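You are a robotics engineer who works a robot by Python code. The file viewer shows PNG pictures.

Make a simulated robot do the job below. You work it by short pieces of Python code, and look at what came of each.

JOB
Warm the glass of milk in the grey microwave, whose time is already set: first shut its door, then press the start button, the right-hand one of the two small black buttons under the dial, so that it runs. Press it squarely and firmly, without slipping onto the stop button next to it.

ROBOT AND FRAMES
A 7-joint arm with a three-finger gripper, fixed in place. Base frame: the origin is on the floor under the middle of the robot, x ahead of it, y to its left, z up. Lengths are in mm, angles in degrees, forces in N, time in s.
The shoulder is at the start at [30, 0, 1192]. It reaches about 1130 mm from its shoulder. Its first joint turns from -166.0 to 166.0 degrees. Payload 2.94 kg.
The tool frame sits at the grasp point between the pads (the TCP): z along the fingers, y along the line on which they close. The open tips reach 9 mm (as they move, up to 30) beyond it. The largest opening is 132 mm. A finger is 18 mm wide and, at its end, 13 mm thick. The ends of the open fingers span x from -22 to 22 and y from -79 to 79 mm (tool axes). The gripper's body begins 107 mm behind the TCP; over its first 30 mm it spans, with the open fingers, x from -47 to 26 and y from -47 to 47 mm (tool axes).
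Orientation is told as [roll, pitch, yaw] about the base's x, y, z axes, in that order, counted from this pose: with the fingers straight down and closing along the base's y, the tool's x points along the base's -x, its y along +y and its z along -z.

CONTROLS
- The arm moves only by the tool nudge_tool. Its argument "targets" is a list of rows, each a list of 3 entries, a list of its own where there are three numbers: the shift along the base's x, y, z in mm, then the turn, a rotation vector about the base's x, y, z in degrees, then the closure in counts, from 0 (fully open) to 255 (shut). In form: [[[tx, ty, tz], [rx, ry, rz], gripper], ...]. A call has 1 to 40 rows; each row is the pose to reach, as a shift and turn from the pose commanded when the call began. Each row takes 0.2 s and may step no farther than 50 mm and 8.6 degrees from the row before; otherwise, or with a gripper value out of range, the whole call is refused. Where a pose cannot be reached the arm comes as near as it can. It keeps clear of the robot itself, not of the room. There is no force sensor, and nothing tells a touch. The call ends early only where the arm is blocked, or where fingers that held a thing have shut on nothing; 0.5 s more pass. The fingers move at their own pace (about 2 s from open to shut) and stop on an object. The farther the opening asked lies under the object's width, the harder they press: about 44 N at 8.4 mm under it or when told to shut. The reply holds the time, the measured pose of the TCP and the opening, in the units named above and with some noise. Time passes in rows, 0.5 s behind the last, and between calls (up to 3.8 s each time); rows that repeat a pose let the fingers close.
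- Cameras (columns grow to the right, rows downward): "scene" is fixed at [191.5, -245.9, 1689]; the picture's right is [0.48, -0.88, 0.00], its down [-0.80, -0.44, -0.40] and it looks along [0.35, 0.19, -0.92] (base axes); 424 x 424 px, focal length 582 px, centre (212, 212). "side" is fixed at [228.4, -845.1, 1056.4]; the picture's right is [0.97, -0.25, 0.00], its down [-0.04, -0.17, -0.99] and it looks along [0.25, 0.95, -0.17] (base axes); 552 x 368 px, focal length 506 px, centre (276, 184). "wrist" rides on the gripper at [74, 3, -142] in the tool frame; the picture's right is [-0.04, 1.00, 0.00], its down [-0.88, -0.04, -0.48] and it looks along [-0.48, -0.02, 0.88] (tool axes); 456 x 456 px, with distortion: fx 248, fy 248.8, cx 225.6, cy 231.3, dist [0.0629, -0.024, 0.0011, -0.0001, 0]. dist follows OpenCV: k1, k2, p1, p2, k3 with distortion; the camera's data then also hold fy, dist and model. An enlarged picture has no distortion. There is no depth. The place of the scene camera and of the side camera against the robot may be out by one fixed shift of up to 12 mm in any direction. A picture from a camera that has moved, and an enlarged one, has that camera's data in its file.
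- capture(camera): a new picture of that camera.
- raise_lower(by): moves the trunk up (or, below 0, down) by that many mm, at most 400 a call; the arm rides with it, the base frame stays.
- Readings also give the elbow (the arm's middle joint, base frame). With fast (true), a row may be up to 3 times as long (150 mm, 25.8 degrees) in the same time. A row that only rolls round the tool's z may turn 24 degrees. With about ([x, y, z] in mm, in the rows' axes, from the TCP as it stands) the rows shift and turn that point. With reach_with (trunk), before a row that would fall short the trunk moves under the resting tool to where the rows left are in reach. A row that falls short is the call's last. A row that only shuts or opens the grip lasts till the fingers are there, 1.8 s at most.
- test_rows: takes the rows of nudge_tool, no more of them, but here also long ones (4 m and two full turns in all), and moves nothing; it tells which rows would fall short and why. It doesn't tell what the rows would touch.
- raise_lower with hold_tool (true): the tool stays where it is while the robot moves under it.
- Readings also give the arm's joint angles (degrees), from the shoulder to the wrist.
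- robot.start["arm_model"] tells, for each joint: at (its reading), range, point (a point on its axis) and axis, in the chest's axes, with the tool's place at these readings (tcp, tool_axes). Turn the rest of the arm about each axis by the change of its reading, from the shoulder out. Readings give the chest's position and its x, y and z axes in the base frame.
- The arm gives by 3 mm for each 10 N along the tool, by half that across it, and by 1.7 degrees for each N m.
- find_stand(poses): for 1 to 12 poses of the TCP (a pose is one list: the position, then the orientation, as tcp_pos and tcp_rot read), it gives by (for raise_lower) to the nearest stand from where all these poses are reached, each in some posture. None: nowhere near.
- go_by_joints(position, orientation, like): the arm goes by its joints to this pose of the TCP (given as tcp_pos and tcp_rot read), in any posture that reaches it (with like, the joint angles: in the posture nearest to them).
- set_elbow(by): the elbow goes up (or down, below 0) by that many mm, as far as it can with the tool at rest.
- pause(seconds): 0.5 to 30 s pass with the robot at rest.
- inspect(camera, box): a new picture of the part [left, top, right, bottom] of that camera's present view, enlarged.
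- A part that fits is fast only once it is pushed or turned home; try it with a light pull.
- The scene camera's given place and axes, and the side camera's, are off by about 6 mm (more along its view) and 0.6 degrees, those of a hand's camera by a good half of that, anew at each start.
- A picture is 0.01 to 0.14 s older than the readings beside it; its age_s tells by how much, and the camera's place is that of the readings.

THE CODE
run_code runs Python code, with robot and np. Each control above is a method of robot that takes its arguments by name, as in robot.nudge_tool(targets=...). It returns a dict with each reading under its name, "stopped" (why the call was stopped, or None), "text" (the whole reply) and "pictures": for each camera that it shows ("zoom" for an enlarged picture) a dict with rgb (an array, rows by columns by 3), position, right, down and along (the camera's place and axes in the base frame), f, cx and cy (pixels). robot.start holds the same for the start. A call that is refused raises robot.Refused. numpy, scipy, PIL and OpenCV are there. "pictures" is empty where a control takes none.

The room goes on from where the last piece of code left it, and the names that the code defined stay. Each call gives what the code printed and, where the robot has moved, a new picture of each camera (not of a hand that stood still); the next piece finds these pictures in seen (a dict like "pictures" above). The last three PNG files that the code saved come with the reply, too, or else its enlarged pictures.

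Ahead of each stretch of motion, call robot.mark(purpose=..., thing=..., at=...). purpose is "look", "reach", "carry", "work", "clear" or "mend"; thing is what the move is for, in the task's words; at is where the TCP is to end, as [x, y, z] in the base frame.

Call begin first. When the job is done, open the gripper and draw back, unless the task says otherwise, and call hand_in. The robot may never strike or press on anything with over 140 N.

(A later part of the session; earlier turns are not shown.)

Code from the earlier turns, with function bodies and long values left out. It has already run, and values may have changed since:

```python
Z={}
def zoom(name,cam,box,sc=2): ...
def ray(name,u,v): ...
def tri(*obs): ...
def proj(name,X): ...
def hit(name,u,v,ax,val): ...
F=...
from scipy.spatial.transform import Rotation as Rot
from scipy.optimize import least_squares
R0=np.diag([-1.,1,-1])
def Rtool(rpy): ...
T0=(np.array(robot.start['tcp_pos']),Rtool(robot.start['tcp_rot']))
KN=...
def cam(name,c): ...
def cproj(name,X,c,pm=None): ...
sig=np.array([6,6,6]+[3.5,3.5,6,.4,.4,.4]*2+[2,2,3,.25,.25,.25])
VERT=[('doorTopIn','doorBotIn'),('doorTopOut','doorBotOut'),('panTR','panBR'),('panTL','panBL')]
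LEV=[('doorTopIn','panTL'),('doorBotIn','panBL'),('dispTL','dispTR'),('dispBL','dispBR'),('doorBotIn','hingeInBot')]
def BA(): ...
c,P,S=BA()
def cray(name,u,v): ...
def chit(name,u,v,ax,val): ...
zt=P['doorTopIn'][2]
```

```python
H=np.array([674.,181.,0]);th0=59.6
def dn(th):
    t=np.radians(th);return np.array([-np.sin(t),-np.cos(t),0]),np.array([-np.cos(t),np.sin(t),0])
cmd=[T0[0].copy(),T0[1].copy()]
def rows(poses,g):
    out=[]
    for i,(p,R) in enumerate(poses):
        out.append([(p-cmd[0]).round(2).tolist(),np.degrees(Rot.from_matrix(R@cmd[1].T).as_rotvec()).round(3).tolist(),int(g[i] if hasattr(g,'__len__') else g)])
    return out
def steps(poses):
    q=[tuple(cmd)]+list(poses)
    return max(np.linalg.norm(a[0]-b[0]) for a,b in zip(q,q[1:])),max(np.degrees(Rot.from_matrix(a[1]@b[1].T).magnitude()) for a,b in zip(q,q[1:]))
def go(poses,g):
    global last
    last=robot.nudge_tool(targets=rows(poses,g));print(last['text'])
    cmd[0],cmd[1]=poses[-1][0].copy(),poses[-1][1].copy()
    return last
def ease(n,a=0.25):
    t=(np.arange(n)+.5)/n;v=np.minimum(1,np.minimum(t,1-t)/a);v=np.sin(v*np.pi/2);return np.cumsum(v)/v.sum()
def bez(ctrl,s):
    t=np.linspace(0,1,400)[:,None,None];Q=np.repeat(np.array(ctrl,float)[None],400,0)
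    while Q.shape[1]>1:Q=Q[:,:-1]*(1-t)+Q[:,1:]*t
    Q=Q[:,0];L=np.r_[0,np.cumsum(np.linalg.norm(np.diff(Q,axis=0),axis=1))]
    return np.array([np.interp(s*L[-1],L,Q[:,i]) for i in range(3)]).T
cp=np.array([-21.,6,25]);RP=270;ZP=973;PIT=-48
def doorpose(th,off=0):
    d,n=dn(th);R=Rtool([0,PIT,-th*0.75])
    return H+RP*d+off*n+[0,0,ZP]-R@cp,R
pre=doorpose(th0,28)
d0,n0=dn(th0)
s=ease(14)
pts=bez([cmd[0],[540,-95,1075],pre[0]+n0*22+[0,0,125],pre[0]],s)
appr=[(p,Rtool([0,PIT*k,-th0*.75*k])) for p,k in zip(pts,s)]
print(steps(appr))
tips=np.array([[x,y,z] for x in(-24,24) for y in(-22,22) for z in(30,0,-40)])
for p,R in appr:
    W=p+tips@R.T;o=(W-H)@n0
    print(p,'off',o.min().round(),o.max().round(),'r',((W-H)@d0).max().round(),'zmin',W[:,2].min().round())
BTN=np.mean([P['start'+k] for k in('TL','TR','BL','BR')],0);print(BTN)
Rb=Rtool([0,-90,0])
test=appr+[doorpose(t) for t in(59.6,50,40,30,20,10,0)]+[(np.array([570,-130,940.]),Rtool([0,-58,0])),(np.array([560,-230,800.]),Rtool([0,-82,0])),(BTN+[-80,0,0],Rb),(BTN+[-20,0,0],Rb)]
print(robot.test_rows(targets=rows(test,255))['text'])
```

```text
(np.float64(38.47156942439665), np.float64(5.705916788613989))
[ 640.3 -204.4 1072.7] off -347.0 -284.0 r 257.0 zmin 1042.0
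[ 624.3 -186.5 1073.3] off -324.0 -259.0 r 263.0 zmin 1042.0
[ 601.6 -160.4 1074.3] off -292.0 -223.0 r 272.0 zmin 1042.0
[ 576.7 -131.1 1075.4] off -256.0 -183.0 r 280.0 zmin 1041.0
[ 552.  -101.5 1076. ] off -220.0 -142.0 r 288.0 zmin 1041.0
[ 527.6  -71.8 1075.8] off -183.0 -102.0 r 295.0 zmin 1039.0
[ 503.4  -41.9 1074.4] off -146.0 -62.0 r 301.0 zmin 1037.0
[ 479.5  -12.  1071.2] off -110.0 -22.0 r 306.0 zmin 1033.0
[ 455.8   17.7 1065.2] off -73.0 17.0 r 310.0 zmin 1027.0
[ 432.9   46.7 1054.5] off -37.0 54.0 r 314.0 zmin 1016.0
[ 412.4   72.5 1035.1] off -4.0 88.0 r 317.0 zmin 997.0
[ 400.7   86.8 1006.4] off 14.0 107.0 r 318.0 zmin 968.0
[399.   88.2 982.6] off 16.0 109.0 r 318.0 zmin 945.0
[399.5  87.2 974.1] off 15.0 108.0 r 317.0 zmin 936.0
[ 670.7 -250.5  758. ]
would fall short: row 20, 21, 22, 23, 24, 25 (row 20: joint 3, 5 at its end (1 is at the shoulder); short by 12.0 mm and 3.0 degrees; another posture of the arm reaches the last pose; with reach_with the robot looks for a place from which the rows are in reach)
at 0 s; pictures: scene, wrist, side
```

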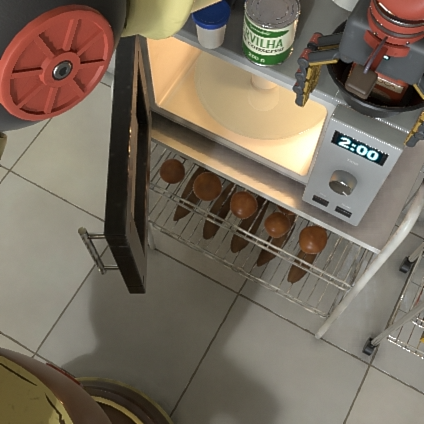

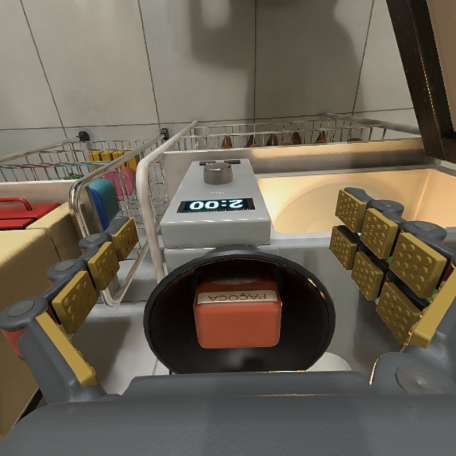

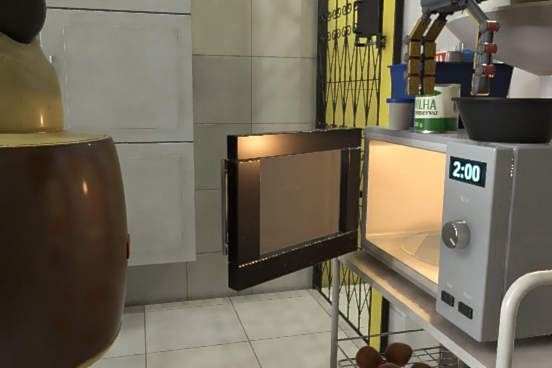

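```python
AM=robot.start['arm_model'];CH=np.array(robot.start['chest position']);CA=np.array(robot.start['chest axes']).T
def fk(q,dz=0):
    R=np.eye(3);t=np.zeros(3);pts=[]
    for a0,qq,p,ax in zip(AM['at'],q,AM['point'],AM['axis']):
        p=np.array(p);ax=np.array(ax)/np.linalg.norm(ax)
        pts.append(CH+[0,0,dz]+CA@(R@p+t))
        r=Rot.from_rotvec(ax*np.radians(qq-a0)).as_matrix()
        t=t+R@(p-r@p);R=R@r
    return CH+[0,0,dz]+CA@(R@np.array(AM['tcp'])+t),CA@R@np.array(AM['tool_axes']).T,np.array(pts)
print(fk(AM['at'])[:2])
rg=np.array(AM['range'])
def ik(p,R,q0,dz=0):
    def f(q):
        a,b,_=fk(q,dz);return np.r_[a-p,5*np.degrees(Rot.from_matrix(b@R.T).as_rotvec()),0.02*(q-q0)]
    s=least_squares(f,np.clip(q0,rg[:,0]+.01,rg[:,1]-.01),bounds=(rg[:,0],rg[:,1]));return s.x,np.linalg.norm(s.fun[:6])
def dense(poses,st=None):
    out=[];a=st or tuple(cmd)
    for b in poses:
        rv=Rot.from_matrix(b[1]@a[1].T).as_rotvec()
        n=int(max(np.linalg.norm(b[0]-a[0])/25,np.degrees(np.linalg.norm(rv))/4))+1
        out+=[(a[0]+(b[0]-a[0])*k/n,Rot.from_rotvec(rv*k/n).as_matrix()@a[1],k==n) for k in range(1,n+1)];a=b
    return out
def sim(poses,q):
    q=np.array(q,float)
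    for p,R,key in dense(poses):
        q,e=ik(p,R,q)
        if key:print(p,q,round(e,1),'wrist',fk(q)[2][5])
for PIT in(-15,-25,-35):
    test=[doorpose(t) for t in(65,50,40,30,20,10,0)]+[(np.array([570,-150,960.]),Rtool([0,PIT-8,0])),(np.array([555,-230,850.]),Rtool([0,-60,0])),(BTN+[-80,0,0],Rb),(BTN+[-20,0,0],Rb)]
    print(PIT,robot.test_rows(targets=rows(test,255))['text'])
    sim(test,AM['at'])
```

```text
(array([ 640.5, -209.9, 1078.1]), array([[-1.,  0.,  0.],
       [ 0.,  1., -0.],
       [-0., -0., -1.]]))
-15 would fall short: row 10 (row 10: joint 3, 7 at its end (1 is at the shoulder); short by 33.0 mm and 11.0 degrees; another posture of the arm reaches the last pose; with reach_with the robot looks for a place from which the rows are in reach)
[407.1  83.1 991.7] [-22.2 -12.7  44.4 116.4 -29.1  30.2  96. ] 0.0 wrist [ 361.4  135.1 1250.5]
[442.3  19.  991.7] [ -9.7  -9.8  40.9 117.8 -28.6  23.4  72.7] 0.0 wrist [ 387.2   61.1 1250.5]
[474.3 -17.7 991.7] [ -2.5  -4.8  36.9 116.8 -24.   20.   54.3] 0.0 wrist [ 414.2   17.  1250.5]
[512.  -48.1 991.7] [  3.    1.1  32.8 114.  -15.7  18.6  33.8] 0.0 wrist [ 447.9  -21.6 1250.5]
[554.3 -71.6 991.7] [  6.7   6.7  30.  109.   -6.4  19.5  14. ] 0.0 wrist [ 487.2  -53.7 1250.5]
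[599.8 -87.4 991.7] [  8.9  12.2  28.2 102.3   1.   22.3  -2.3] 0.0 wrist [ 531.   -78.3 1250.5]
[647.2 -95.  991.7] [  9.9  17.9  26.4  94.9   5.8  26.1 -14.8] 0.0 wrist [ 577.9  -95.  1250.5]
[ 570. -150.  960.] [ 19.1   1.5  47.4  98.3  34.2  13.1 -51.1] 0.0 wrist [ 465.3 -150.  1206.6]
[ 555. -230.  850.] [  38.2   -3.    95.    70.7  133.1   47.2 -165.5] 0.0 wrist [ 323.  -230.1  984.1]
[ 590.7 -250.5  758. ] [  40.9   44.3   95.    29.9  138.1   81.9 -172. ] 5.1 wrist [ 324.1 -254.3  757.7]
[ 650.7 -250.5  758. ] [  35.5   48.2   91.1   25.   143.5   77.3 -170.8] 0.0 wrist [ 382.8 -250.6  758.1]
-25 would fall short: row 10 (row 10: joint 3, 7 at its end (1 is at the shoulder); short by 33.0 mm and 11.0 degrees; another posture of the arm reaches the last pose; with reach_with the robot looks for a place from which the rows are in reach)
[405.3  85.2 986.8] [-29.5 -20.7  57.4 110.8 -45.   35.8 116.1] 0.0 wrist [ 330.6  170.2 1229.6]
[440.   20.7 986.8] [-15.6 -21.1  56.  113.7 -52.9  25.1 100.5] 0.0 wrist [ 350.2   89.5 1229.6]
[471.8 -16.2 986.8] [ -6.6 -16.8  52.5 113.7 -56.   17.7  88.7] 0.0 wrist [ 373.7   40.3 1229.6]
[509.4 -47.  986.8] [  0.6  -8.1  44.6 114.  -56.4  10.9  75.9] 0.0 wrist [ 404.7   -3.8 1229.6]
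[551.5 -70.9 986.8] [  5.8   6.8  27.2 118.4 -53.7   4.8  61.9] 0.0 wrist [ 442.1  -41.6 1229.6]
[597.  -87.  986.8] [  9.1  13.1  23.1 113.5   6.9   5.2  -8.3] 0.1 wrist [ 484.8  -72.1 1229.6]
[644.4 -95.  986.8] [ 10.8  13.6  30.1 101.   23.1  11.6 -32.5] 0.0 wrist [ 531.2  -95.  1229.6]
[ 570. -150.  960.] [ 20.9 -21.5  80.2  82.6  56.7  13.4 -73.7] 0.0 wrist [ 424.1 -150.  1184.7]
[ 555. -230.  850.] [  38.2   -3.    95.    70.7  133.1   47.2 -165.5] 0.0 wrist [ 323.  -230.1  984.1]
[ 590.7 -250.5  758. ] [  40.9   44.3   95.    29.9  138.1   81.9 -172. ] 5.1 wrist [ 324.1 -254.3  757.7]
[ 650.7 -250.5  758. ] [  35.5   48.2   91.1   25.   143.5   77.3 -170.8] 0.0 wrist [ 382.8 -250.6  758.1]
-35 every row is in reach
[404.   86.7 981.4] [-36.6 -27.2  70.3 104.2 -54.8  44.4 129.7] 0.0 wrist [ 302.6  202.1 1200.9]
[438.5  21.9 981.4] [-21.9 -32.6  71.7 108.6 -68.9  32.  119.7] 0.0 wrist [ 316.5  115.3 1200.9]
[470.1 -15.3 981.4] [-11.3 -32.8  72.6 107.4 -77.7  22.8 112.5] 0.0 wrist [ 337.    61.5 1200.9]
[507.6 -46.3 981.4] [ -2.1 -29.9  72.9 103.3 -85.   13.9 105.3] 0.0 wrist [ 365.6   12.4 1200.9]
[549.6 -70.3 981.4] [  4.8 -23.5  71.   97.9 -90.4   5.8  98.8] 0.0 wrist [ 401.2  -30.7 1200.9]
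[595.1 -86.7 981.4] [  9.2 -14.2  65.9  93.2 -95.3  -1.   93.8] 0.0 wrist [ 442.7  -66.8 1200.9]
[642.5 -95.  981.4] [  11.8   -3.3   57.7   89.8 -101.2   -6.8   91.6] 0.0 wrist [ 488.8  -95.1 1200.9]
[ 570. -150.  960.] [ 22.9 -33.4  95.   79.  -85.3 -15.4  68. ] 0.0 wrist [ 387.3 -150.1 1155.9]
[ 555. -230.  850.] [ 38.2  -3.   95.   70.7 -46.9 -47.2  14.5] 0.0 wrist [ 323.  -230.   983.9]
[ 590.7 -250.5  758. ] [ 40.6  45.3  90.2  36.4 -40.9 -83.9   5.3] 0.0 wrist [ 322.8 -250.5  758. ]
[ 650.7 -250.5  758. ] [ 35.5  49.4  85.   32.8 -36.1 -79.6   7.5] 0.0 wrist [ 382.8 -250.5  758. ]
at 0 s; pictures: scene, wrist, side
```

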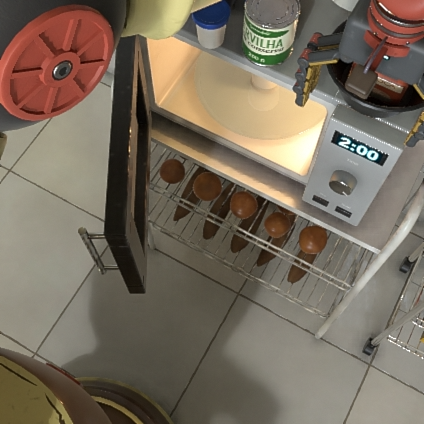

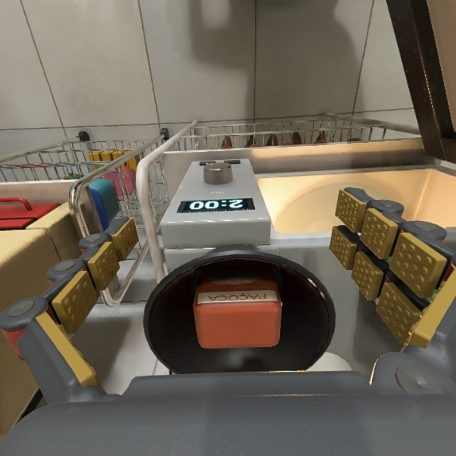

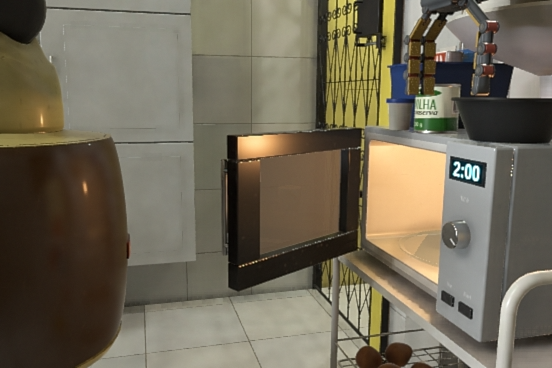

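```python
PIT=-20
def dyaw(th): return -10-0.7*th
def doorpose(th,off=0):
    d,n=dn(th);R=Rtool([0,PIT,dyaw(th)])
    return H+RP*d+off*n+[0,0,ZP]-R@cp,R
pre=doorpose(th0,28)
s=ease(14)
pts=bez([cmd[0],[540,-95,1078],pre[0]+n0*18+[0,0,115],pre[0]],s)
appr=[(p,Rtool([0,PIT*k,dyaw(th0)*k])) for p,k in zip(pts,s)]
print(steps(appr))
for p,R in appr:
    W=p+tips@R.T;o=(W-H)@n0
    print(p,'off',o.min().round(),o.max().round(),'r',((W-H)@d0).max().round(),'zmin',W[:,2].min().round())
def sm(x): x=np.clip(x,0,1);return x*x*(3-2*x)
def to_button(p0,p1,n=16):
    s=ease(n);pts=bez([p0,p0+[-95,-20,0],p1+[-45,0,70],p1],s);out=[]
    for p,k in zip(pts,s):
        az=np.degrees(np.arctan2(p[1],p[0]-31))
        out.append((p,Rtool([0,PIT+(-90-PIT)*k,az*(1-sm((k-.35)/.65))])))
    return out
tb=to_button(doorpose(0)[0],BTN+[-70,3,0])
test=appr+[doorpose(t) for t in(59.6,50,40,30,20,10,0)]+tb+[(BTN+[-20,3,0],Rb)]
print(robot.test_rows(targets=rows(test,255))['text'])
sim(test,AM['at'])
```

```text
(np.float64(37.52602003849404), np.float64(4.824312701210467))
[ 640.5 -204.5 1072.9] off -347.0 -284.0 r 256.0 zmin 1043.0
[ 624.9 -187.1 1073.9] off -325.0 -260.0 r 262.0 zmin 1043.0
[ 602.8 -161.6 1075.4] off -293.0 -226.0 r 269.0 zmin 1044.0
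[ 578.6 -132.9 1077.1] off -257.0 -188.0 r 276.0 zmin 1045.0
[ 554.8 -104.  1078.4] off -220.0 -150.0 r 282.0 zmin 1046.0
[ 531.2  -74.8 1079. ] off -184.0 -112.0 r 288.0 zmin 1046.0
[ 507.9  -45.4 1078.5] off -147.0 -74.0 r 293.0 zmin 1045.0
[ 484.8  -15.9 1076.5] off -111.0 -36.0 r 298.0 zmin 1042.0
[ 461.9   13.5 1071.9] off -74.0 2.0 r 301.0 zmin 1037.0
[ 439.7   42.4 1063.2] off -38.0 38.0 r 305.0 zmin 1028.0
[ 419.3   69.1 1046.8] off -4.0 72.0 r 307.0 zmin 1011.0
[ 406.6   85.3 1020.6] off 17.0 92.0 r 308.0 zmin 985.0
[404.3  87.8 997.6] off 20.0 95.0 r 307.0 zmin 961.0
[404.7  87.  989.3] off 20.0 94.0 r 307.0 zmin 953.0
every row is in reach
[ 640.5 -204.5 1072.9] [ 18.6  23.7  19.6  79.8   0.1  56.6 -17.7] 0.0 wrist [ 638.7 -204.5 1340.8]
[ 624.9 -187.1 1073.9] [ 17.7  20.   21.   84.    0.4  53.7 -14.1] 0.0 wrist [ 618.  -186.6 1341.7]
[ 602.8 -161.6 1075.4] [16.  14.9 22.7 89.6  0.6 49.7 -8.5] 0.0 wrist [ 588.7 -159.6 1343. ]
[ 578.6 -132.9 1077.1] [13.7  9.6 24.4 95.5  0.2 45.7 -1.5] 0.0 wrist [ 556.8 -128.1 1344.1]
[ 554.8 -104.  1078.4] [ 10.9   4.7  25.8 100.9  -1.   42.1   6.7] 0.0 wrist [ 525.7  -95.1 1344.6]
[ 531.2  -74.8 1079. ] [  7.5   0.   27.1 105.9  -3.1  38.9  16.2] 0.0 wrist [ 495.3  -60.8 1344.1]
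[ 507.9  -45.4 1078.5] [  3.3  -4.2  28.3 110.4  -6.4  36.4  27.4] 0.0 wrist [ 466.   -25.1 1342.4]
[ 484.8  -15.9 1076.5] [ -1.6  -8.   29.7 114.1 -10.9  34.7  40.4] 0.0 wrist [ 437.7   11.6 1338.8]
[ 461.9   13.5 1071.9] [ -7.3 -11.4  31.5 117.  -16.3  33.9  55. ] 0.0 wrist [ 410.6   49.2 1332.4]
[ 439.7   42.4 1063.2] [-13.7 -14.   34.1 118.7 -22.1  33.9  70.7] 0.0 wrist [ 385.2   86.9 1321.7]
[ 419.3   69.1 1046.8] [-20.3 -15.4  37.6 119.  -27.7  34.4  86.6] 0.0 wrist [ 362.8  123.1 1303.1]
[ 406.6   85.3 1020.6] [-24.9 -15.2  42.2 117.8 -32.9  34.  100.2] 0.0 wrist [ 349.5  148.4 1274.6]
[404.3  87.8 997.6] [-26.4 -14.2  45.9 116.  -36.7  33.2 108.3] 0.0 wrist [ 347.3  157.3 1250. ]
[404.7  87.  989.3] [-26.5 -13.7  47.3 115.2 -38.1  32.9 110.9] 0.0 wrist [ 347.9  158.8 1241.1]
[418.9  62.9 989.3] [-22.1 -13.1  46.9 115.  -39.   31.5 107.4] 0.0 wrist [ 362.1  134.7 1241.1]
[442.9  23.2 989.3] [-14.1 -11.9  45.4 115.8 -41.7  26.2  96.2] 0.0 wrist [ 378.1   87.9 1241.1]
[474.5 -13.1 989.3] [ -6.6  -7.9  42.  115.4 -41.9  21.1  82.7] 0.0 wrist [ 402.2   43.2 1241.1]
[511.7 -43.4 989.3] [ -0.5  -1.3  36.1 114.6 -38.2  16.8  66.9] 0.0 wrist [ 433.1    3.7 1241.1]
[553.4 -66.7 989.3] [  3.9   7.   28.3 113.4 -28.9  14.1  47.2] 0.0 wrist [ 469.6  -29.5 1241.1]
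[598.3 -82.4 989.3] [  6.6  14.4  22.1 110.2 -14.7  14.   24.1] 0.0 wrist [ 510.6  -55.6 1241.1]
[645.1 -90.  989.3] [  8.1  20.1  19.4 104.1  -2.3  16.5   4. ] 0.0 wrist [ 554.8  -74.1 1241.1]
[640.4 -91.1 989.2] [  8.5  19.1  19.9 105.3   0.   14.6  -0.1] 0.0 wrist [ 545.3  -76.9 1239.2]
[627.6 -95.4 987.3] [  9.1  16.8  21.6 108.6   0.1   9.   -0.1] 0.0 wrist [ 520.   -78.2 1232. ]
[ 610.9 -104.7  980.5] [ 10.3  14.1  24.6 112.5   0.9   0.4  -1. ] 0.0 wrist [ 485.3  -82.  1216. ]
[ 595.7 -118.3  967.8] [ 11.9  12.7  27.9 115.9  -0.1 -10.2   0.1] 0.0 wrist [ 450.3  -87.9 1190.8]
[ 584.7 -133.5  951.9] [ 13.6  12.9  31.6 117.7  -0.1 -21.2   0. ] 0.0 wrist [ 420.8  -94.  1160.1]
[ 577.3 -148.9  934.2] [ 15.3  14.3  35.6 118.1  -0.  -32.3   0. ] 0.0 wrist [ 396.7  -99.7 1125.9]
[ 572.6 -164.2  915.6] [ 17.2  16.9  39.6 117.   -1.1 -43.2   0.2] 0.0 wrist [ 376.5 -107.  1089. ]
[ 570.1 -179.1  896.2] [ 20.   20.6  43.6 114.4  -4.1 -53.6   0.1] 0.0 wrist [ 359.  -119.  1049.8]
[ 569.4 -193.4  876.2] [ 23.5  25.1  47.1 110.6  -9.  -63.1  -0.5] 0.0 wrist [ 343.7 -136.1 1008.8]
[ 570.4 -207.   855.7] [ 27.8  30.5  49.9 105.5 -15.5 -71.3  -1.7] 0.0 wrist [ 331.3 -157.9  966.1]
[ 573.2 -219.6  834.8] [ 32.1  36.6  51.7  99.3 -22.9 -78.   -3.1] 0.0 wrist [ 322.5 -182.9  922. ]
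[ 577.7 -230.9  813.5] [ 35.9  43.3  52.3  92.3 -30.3 -83.2  -4.1] 0.0 wrist [ 318.4 -208.4  876.8]
[ 584.3 -240.1  792.2] [ 38.6  50.3  52.   85.  -36.1 -87.5  -4.4] 0.0 wrist [ 319.4 -230.3  831.5]
[ 591.8 -245.6  774. ] [ 39.6  56.5  51.3  78.6 -39.  -91.   -4. ] 0.0 wrist [ 324.6 -243.2  792.7]
[ 598.2 -247.4  762.1] [ 39.5  60.7  50.5  74.5 -39.6 -93.3  -3.6] 0.0 wrist [ 330.3 -247.2  767. ]
[ 600.7 -247.5  758. ] [ 39.3  62.1  50.2  73.  -39.5 -94.2  -3.4] 0.0 wrist [ 332.8 -247.5  758. ]
[ 650.7 -247.5  758. ] [ 35.1  63.9  47.1  69.7 -35.1 -90.6  -0.4] 0.0 wrist [ 382.8 -247.5  758. ]
at 0 s; pictures: scene, wrist, side
```

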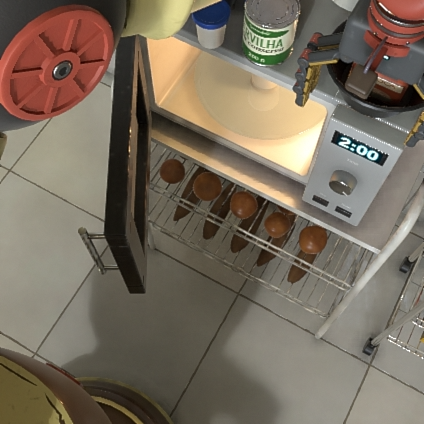

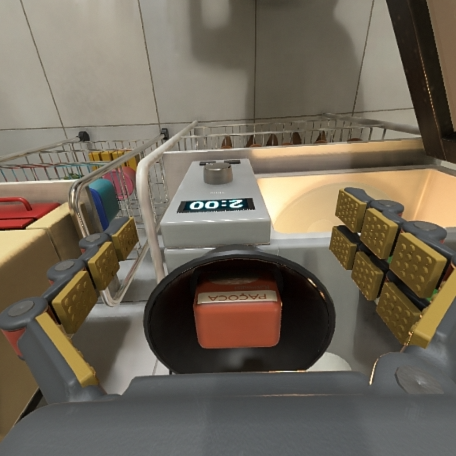

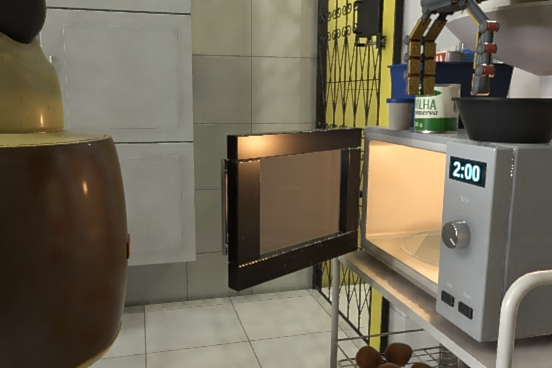

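```python
robot.mark(purpose="reach",thing="microwave door",at=pre[0].round(1).tolist())
go(appr,255)
T1=(np.array(last['tcp_pos']),Rtool(last['tcp_rot']))
zoom('d_1','side',[200,70,320,170])
zoom('w_1','wrist',[150,150,310,310])
zoom('w_1f','wrist',[0,0,456,456])
```

```text
time_s: 3.9
tcp_pos: [401.8, 87.2, 992.0]
tcp_rot: [0.1, -20.1, -51.6]
finger_gap: 0.0
joint angles: [-26.7, -14.2, 46.1, 116.6, -38.2, 32.9, 111.0]
elbow: [116.1, 43.6, 1577.1]
joints allow a turn about the tool's z of: [70.0, -290.0]
trunk travel left (down, up): [-255.0, 285.0]
chest position: [3.6, 2.1, 1191.1]
chest axes: [[1.0, 0.0, -0.0024], [0.0, 1.0, -0.0017], [0.0024, 0.0017, 1.0]]
d_1 (368, 552, 3) {'f': 1860.4, 'cx': 334.9, 'cy': 419.5}
w_1 (456, 456, 3) {'f': 711.2, 'cx': 215.5, 'cy': 231.8}
w_1f (456, 456, 3) {'f': 256.7, 'cx': 225.6, 'cy': 231.5}
at 4 s; pictures: scene, wrist, side, d_1.png, w_1.png, w_1f.png
```

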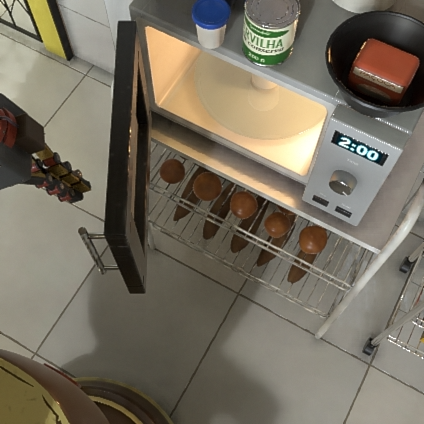

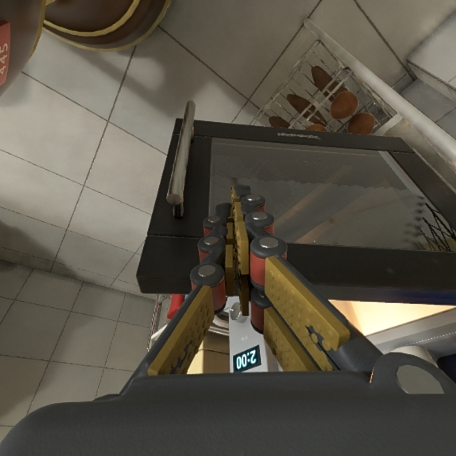

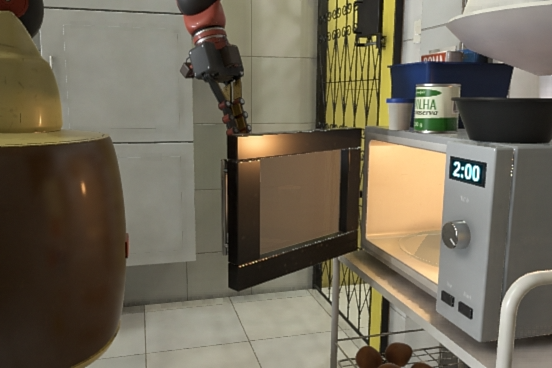

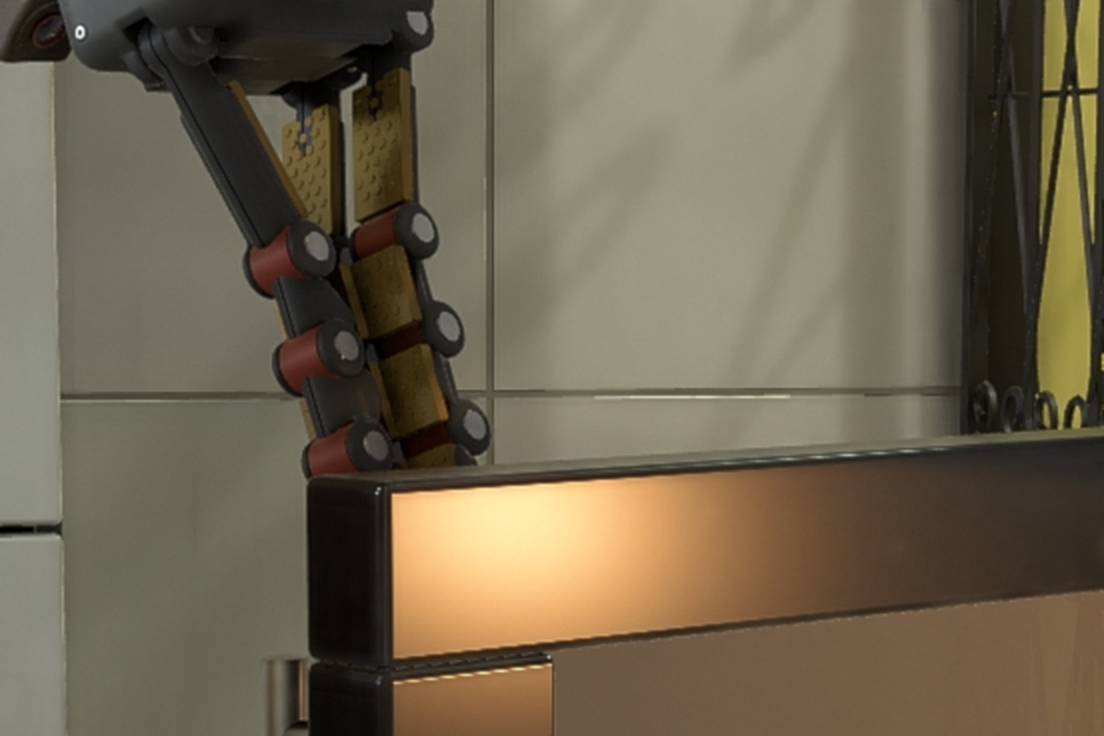

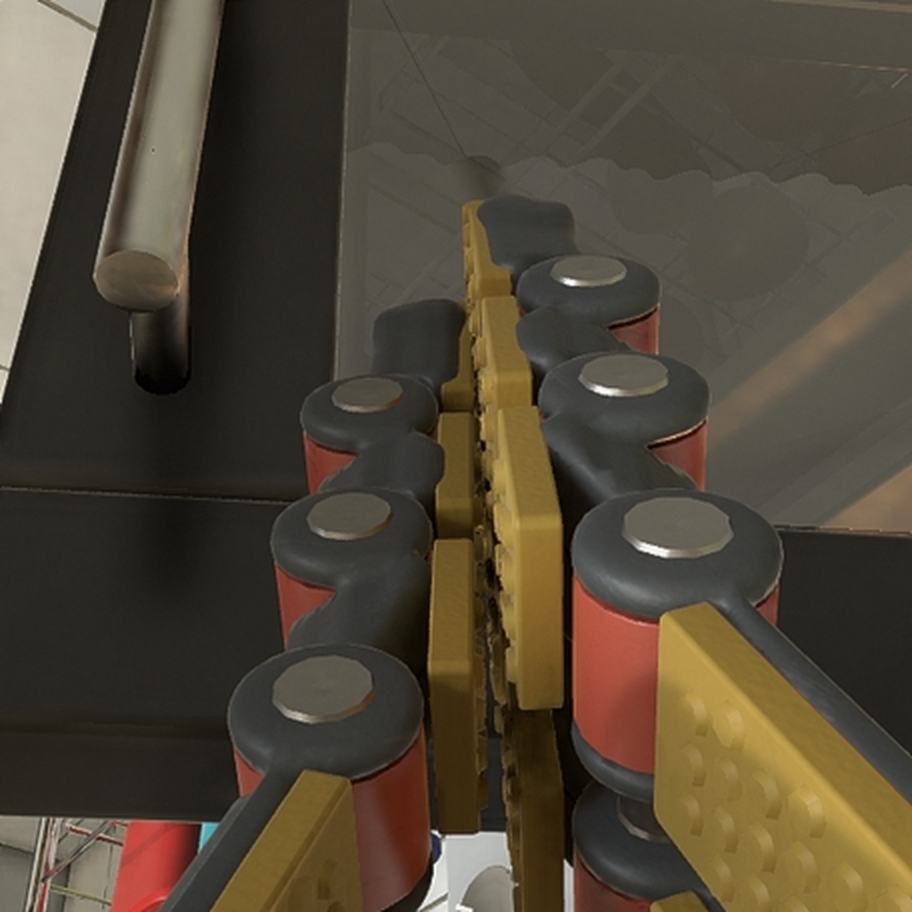

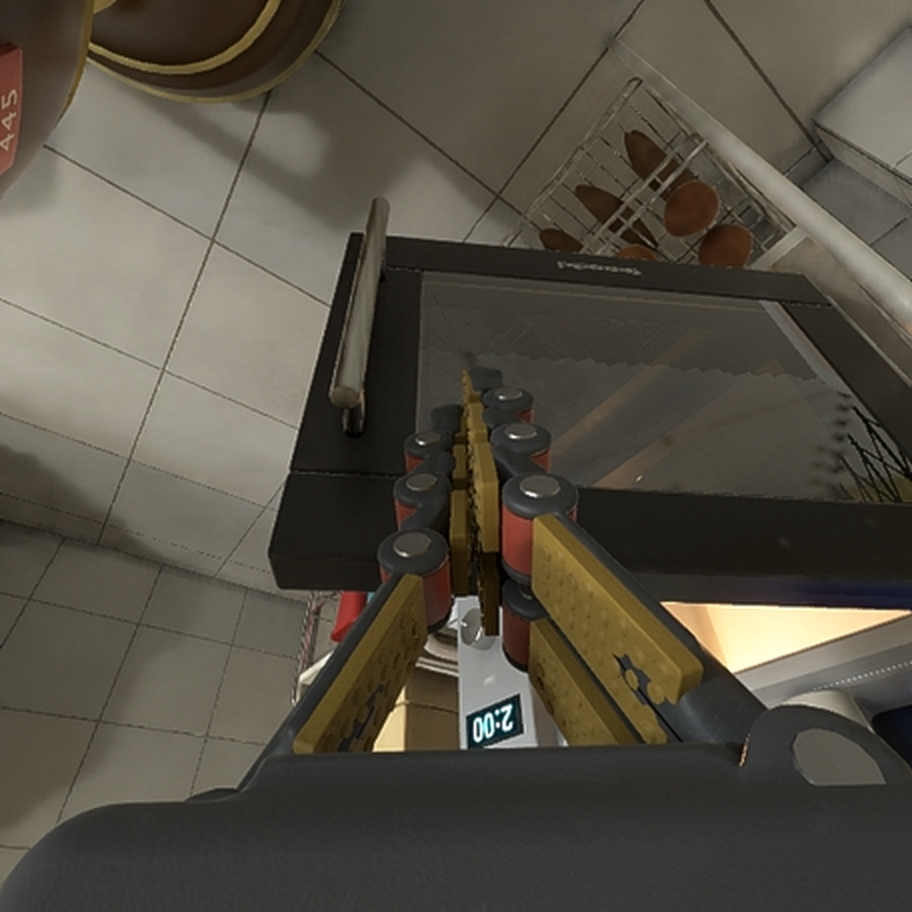

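```python
def thit(name,u,v,T,x):
    o,d=cray(name,u,v);o=T[1].T@(o-T[0]);d=T[1].T@d;return o+d*(x-o[0])/d[0]
F['handleTop'].append(('w_1',137,281))
F['doorBotOut'].append(('w_1f',350,232))
F['doorTopOut'].append(('w_1f',269,555))
F['dispTL'].append(('w_1f',523,731));F['dispBL'].append(('w_1f',519,693));F['dispBR'].append(('w_1f',467,713))
for k,n in(('handleTop','w_1'),('doorBotOut','w_1f'),('doorTopOut','w_1f'),('dispTL','w_1f'),('dispBL','w_1f'),('dispBR','w_1f')):print(k,cproj(n,P[k],c),F[k][-1])
c,P,S=BA();print(np.round(c,2).tolist())
for k in('dispTL','dispBR','startTL','startBR','panTL','doorTopOut','handleTop'):print(k,P[k],S[k])
print('tipA',thit('w_1',465,203,T1,22),'tipC',thit('w_1',468,304,T1,9),'pinA',thit('w_1',588,268,T1,24),'pinC',thit('w_1',366,393,T1,10.6))
zoom('s_h2','scene',[100,0,180,80])
zoom('s_1','scene',[30,140,130,240])
print(cproj('s_h2',H+[0,0,995],c),cproj('s_1',T1[0]+T1[1]@cp,c))
```

```text
handleTop [118.6 301.6] ('w_1', 137, 281)
doorBotOut [347.1 236.6] ('w_1f', 350, 232)
doorTopOut [259.9 559.5] ('w_1f', 269, 555)
dispTL [521.3 733.2] ('w_1f', 523, 731)
dispBL [517.1 693.8] ('w_1f', 519, 693)
dispBR [464.  716.2] ('w_1f', 467, 713)
cost 28.38272431214746 231
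[0.09, -0.24, 1.57, 1.36, -1.41, 0.75, 0.54, 0.2, -0.58, -2.04, -0.22, -0.23, 0.16, 0.54, -0.33, -4.61, -3.7, -1.08, 0.25, -0.3, 0.2]
dispTL [ 674.4 -187.2  973.8] [0.7 0.7 0.8]
dispBR [ 674.2 -270.4  940.2] [0.8 0.8 0.9]
startTL [ 671.4 -236.   763.6] [1.  1.  1.4]
startBR [ 671.1 -265.8  749.5] [1.  1.1 1.4]
panTL [ 675.3 -174.6  994.1] [0.8 0.8 1.1]
doorTopOut [370.2   5.3 994.2] [1.1 1.4 1. ]
handleTop [372.9  52.2 946.8] [1.  1.3 1.3]
tipA [22.   1.5 26.7] tipC [ 9.   1.4 26.2] pinA [24.  13.7 -2.7] pinC [ 10.6 -10.1  -2.2]
s_h2 (424, 424, 3) {'f': 3087.1, 'cx': 593.6, 'cy': 1123.6}
s_1 (424, 424, 3) {'f': 2469.7, 'cx': 771.7, 'cy': 305.3}
[188.9 225.3] [501.3 397.8]
at 4 s; pictures: s_h2.png, s_1.png
```

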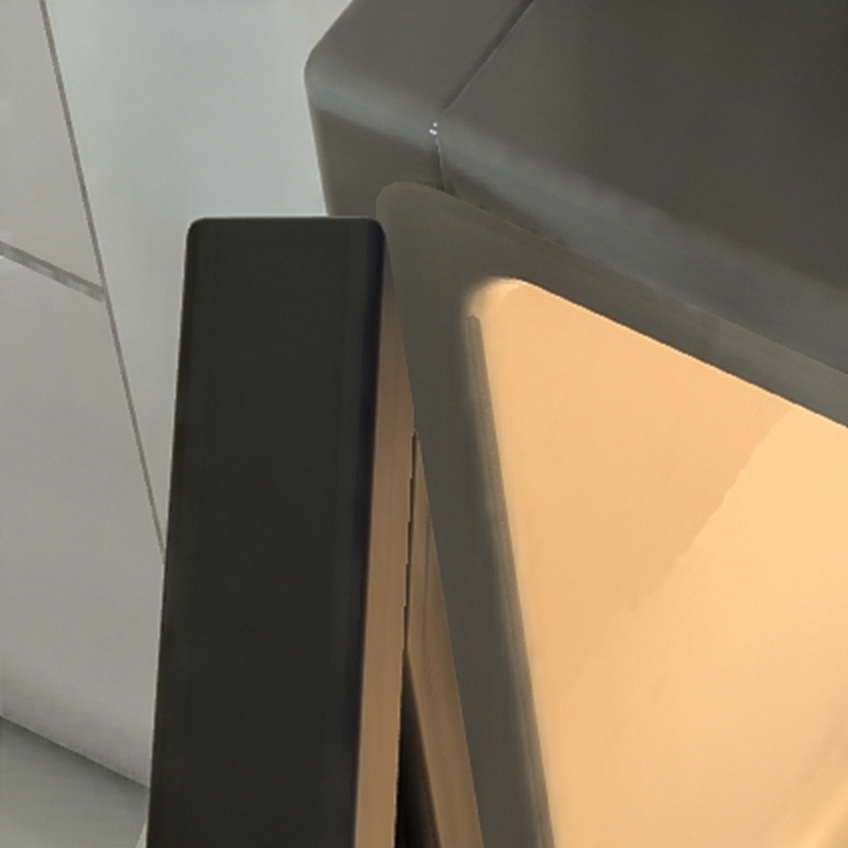

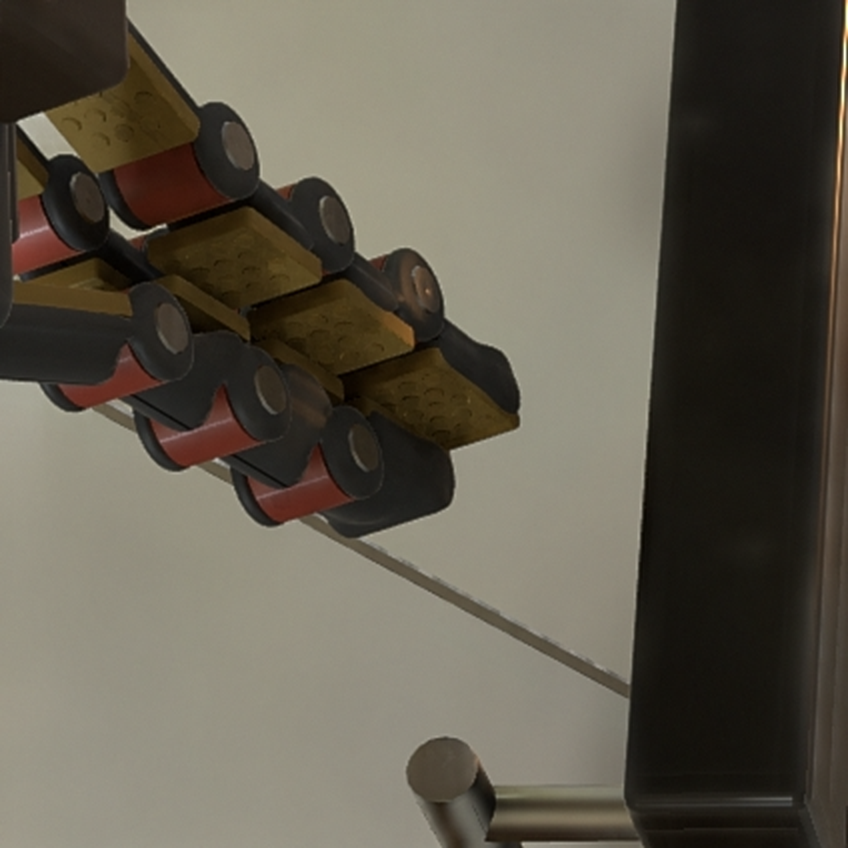

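```python
v=np.array([8,13,15,19,24,27,28,28,28,27,25,22,17,12,8,5,3,2.]);k=np.cumsum(v)/v.sum()
ths=65.6+(-0.5-65.6)*k
sweep=[]
for t,kk in zip(ths,k):
    d,n=dn(t);R=Rtool([0,PIT,dyaw(th0)+(dyaw(0)-dyaw(th0))*kk])
    sweep.append((H+RP*d+[0,0,ZP]-R@cp,R))
print(steps(sweep),sweep[-1][0],robot.test_rows(targets=rows(sweep,255))['text'])
robot.mark(purpose="work",thing="microwave door",at=sweep[-1][0].round(1).tolist())
go(sweep,255)
T2=(np.array(last['tcp_pos']),Rtool(last['tcp_rot']))
print('tip',T2[0]+T2[1]@[-22,3,26.5])
zoom('s_2','scene',[250,50,400,200])
zoom('d_2','side',[340,100,540,240])
zoom('w_2f','wrist',[0,0,456,456])
```

```text
(np.float64(28.625828929402704), np.float64(3.7561414790996834)) [647.5 -90.  989.3] every row is in reach
time_s: 7.8
tcp_pos: [643.0, -90.2, 991.9]
tcp_rot: [0.0, -19.9, -10.1]
finger_gap: 0.0
joint angles: [8.2, 20.0, 17.3, 106.1, -1.7, 16.6, 3.5]
elbow: [272.3, -38.0, 1556.2]
joints allow a turn about the tool's z of: [160.0, -170.0]
trunk travel left (down, up): [-255.0, 285.0]
chest position: [5.2, -0.1, 1190.4]
chest axes: [[1.0, 0.0, -0.0043], [0.0, 1.0, -0.0003], [0.0043, 0.0003, 1.0]]
tip [672.8 -92.5 974.5]
s_2 (424, 424, 3) {'f': 1646.4, 'cx': -107.4, 'cy': 457.9}
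d_2 (368, 552, 3) {'f': 1328.8, 'cx': -155.1, 'cy': 220.8}
w_2f (456, 456, 3) {'f': 256.7, 'cx': 225.6, 'cy': 231.5}
at 8 s; pictures: scene, wrist, side, s_2.png, d_2.png, w_2f.png
```

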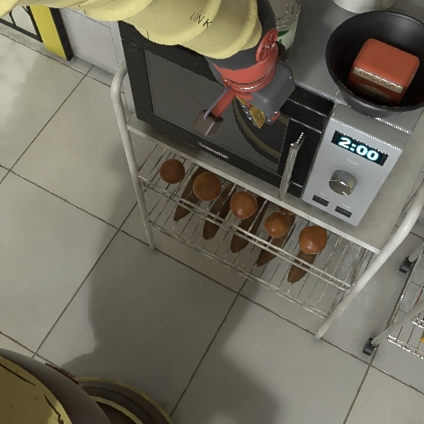

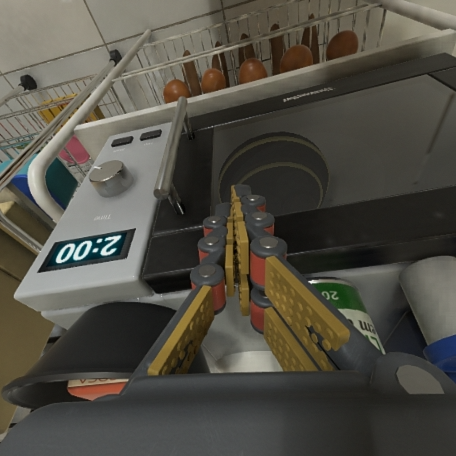

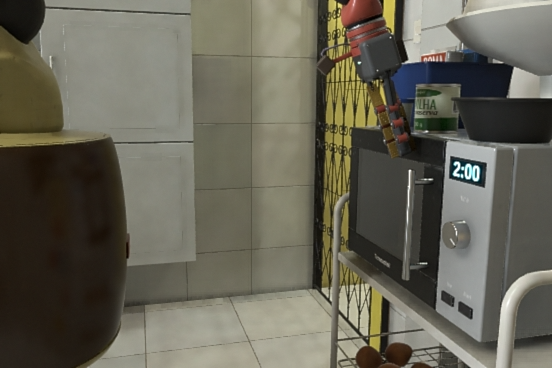

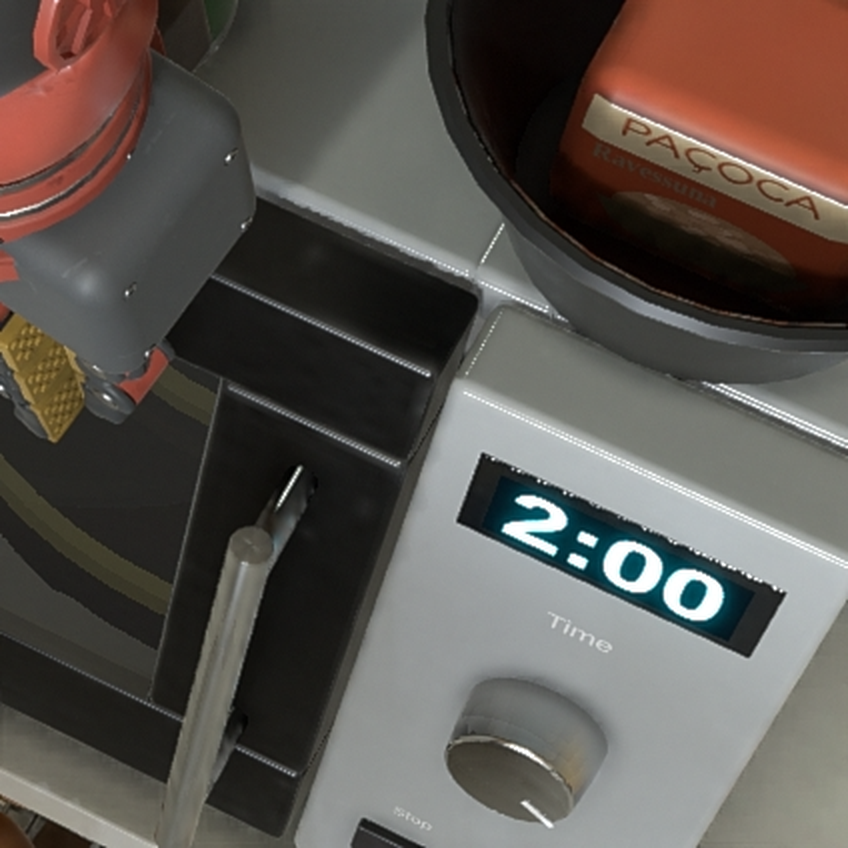

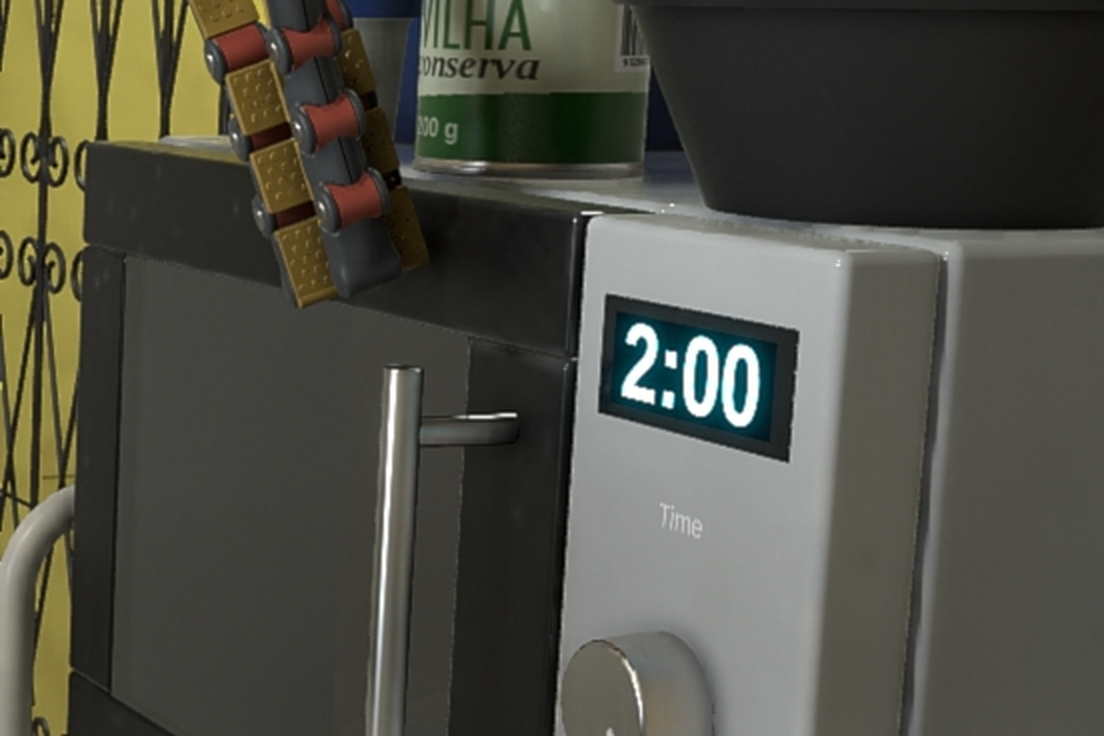

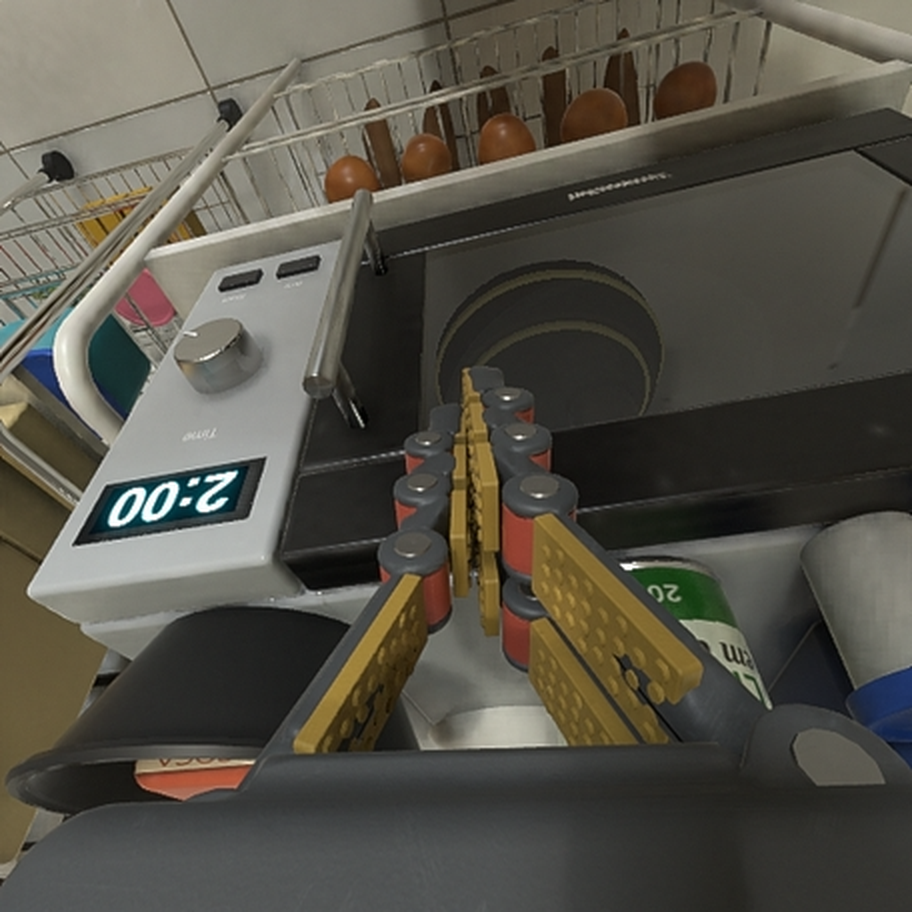

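```python
zoom('w_2b','wrist',[95,105,175,185])
zoom('w_2d','wrist',[25,190,165,330])
for k in P:
    if k.startswith(('start','stop')):print(k,cproj('w_2b',P[k],c))
    if k.startswith('disp'):print(k,cproj('w_2d',P[k],c))
```

```text
w_2b (456, 456, 3) {'f': 1438.2, 'cx': 744.7, 'cy': 719.5}
w_2d (456, 456, 3) {'f': 819.2, 'cx': 648.1, 'cy': 135.3}
dispTL [636.5 453.9]
dispTR [ 79.8 541.6]
dispBL [694.7 259.1]
dispBR [184.7 348.9]
startTL [387.8 417.4]
startTR [170.4 470.9]
startBR [200.8 409.4]
startBL [409.9 361.8]
stopTL [717.1 340.4]
stopTR [494.7 395.1]
stopBR [518.4 334.9]
stopBL [734.8 285.6]
at 8 s; pictures: w_2b.png, w_2d.png
```

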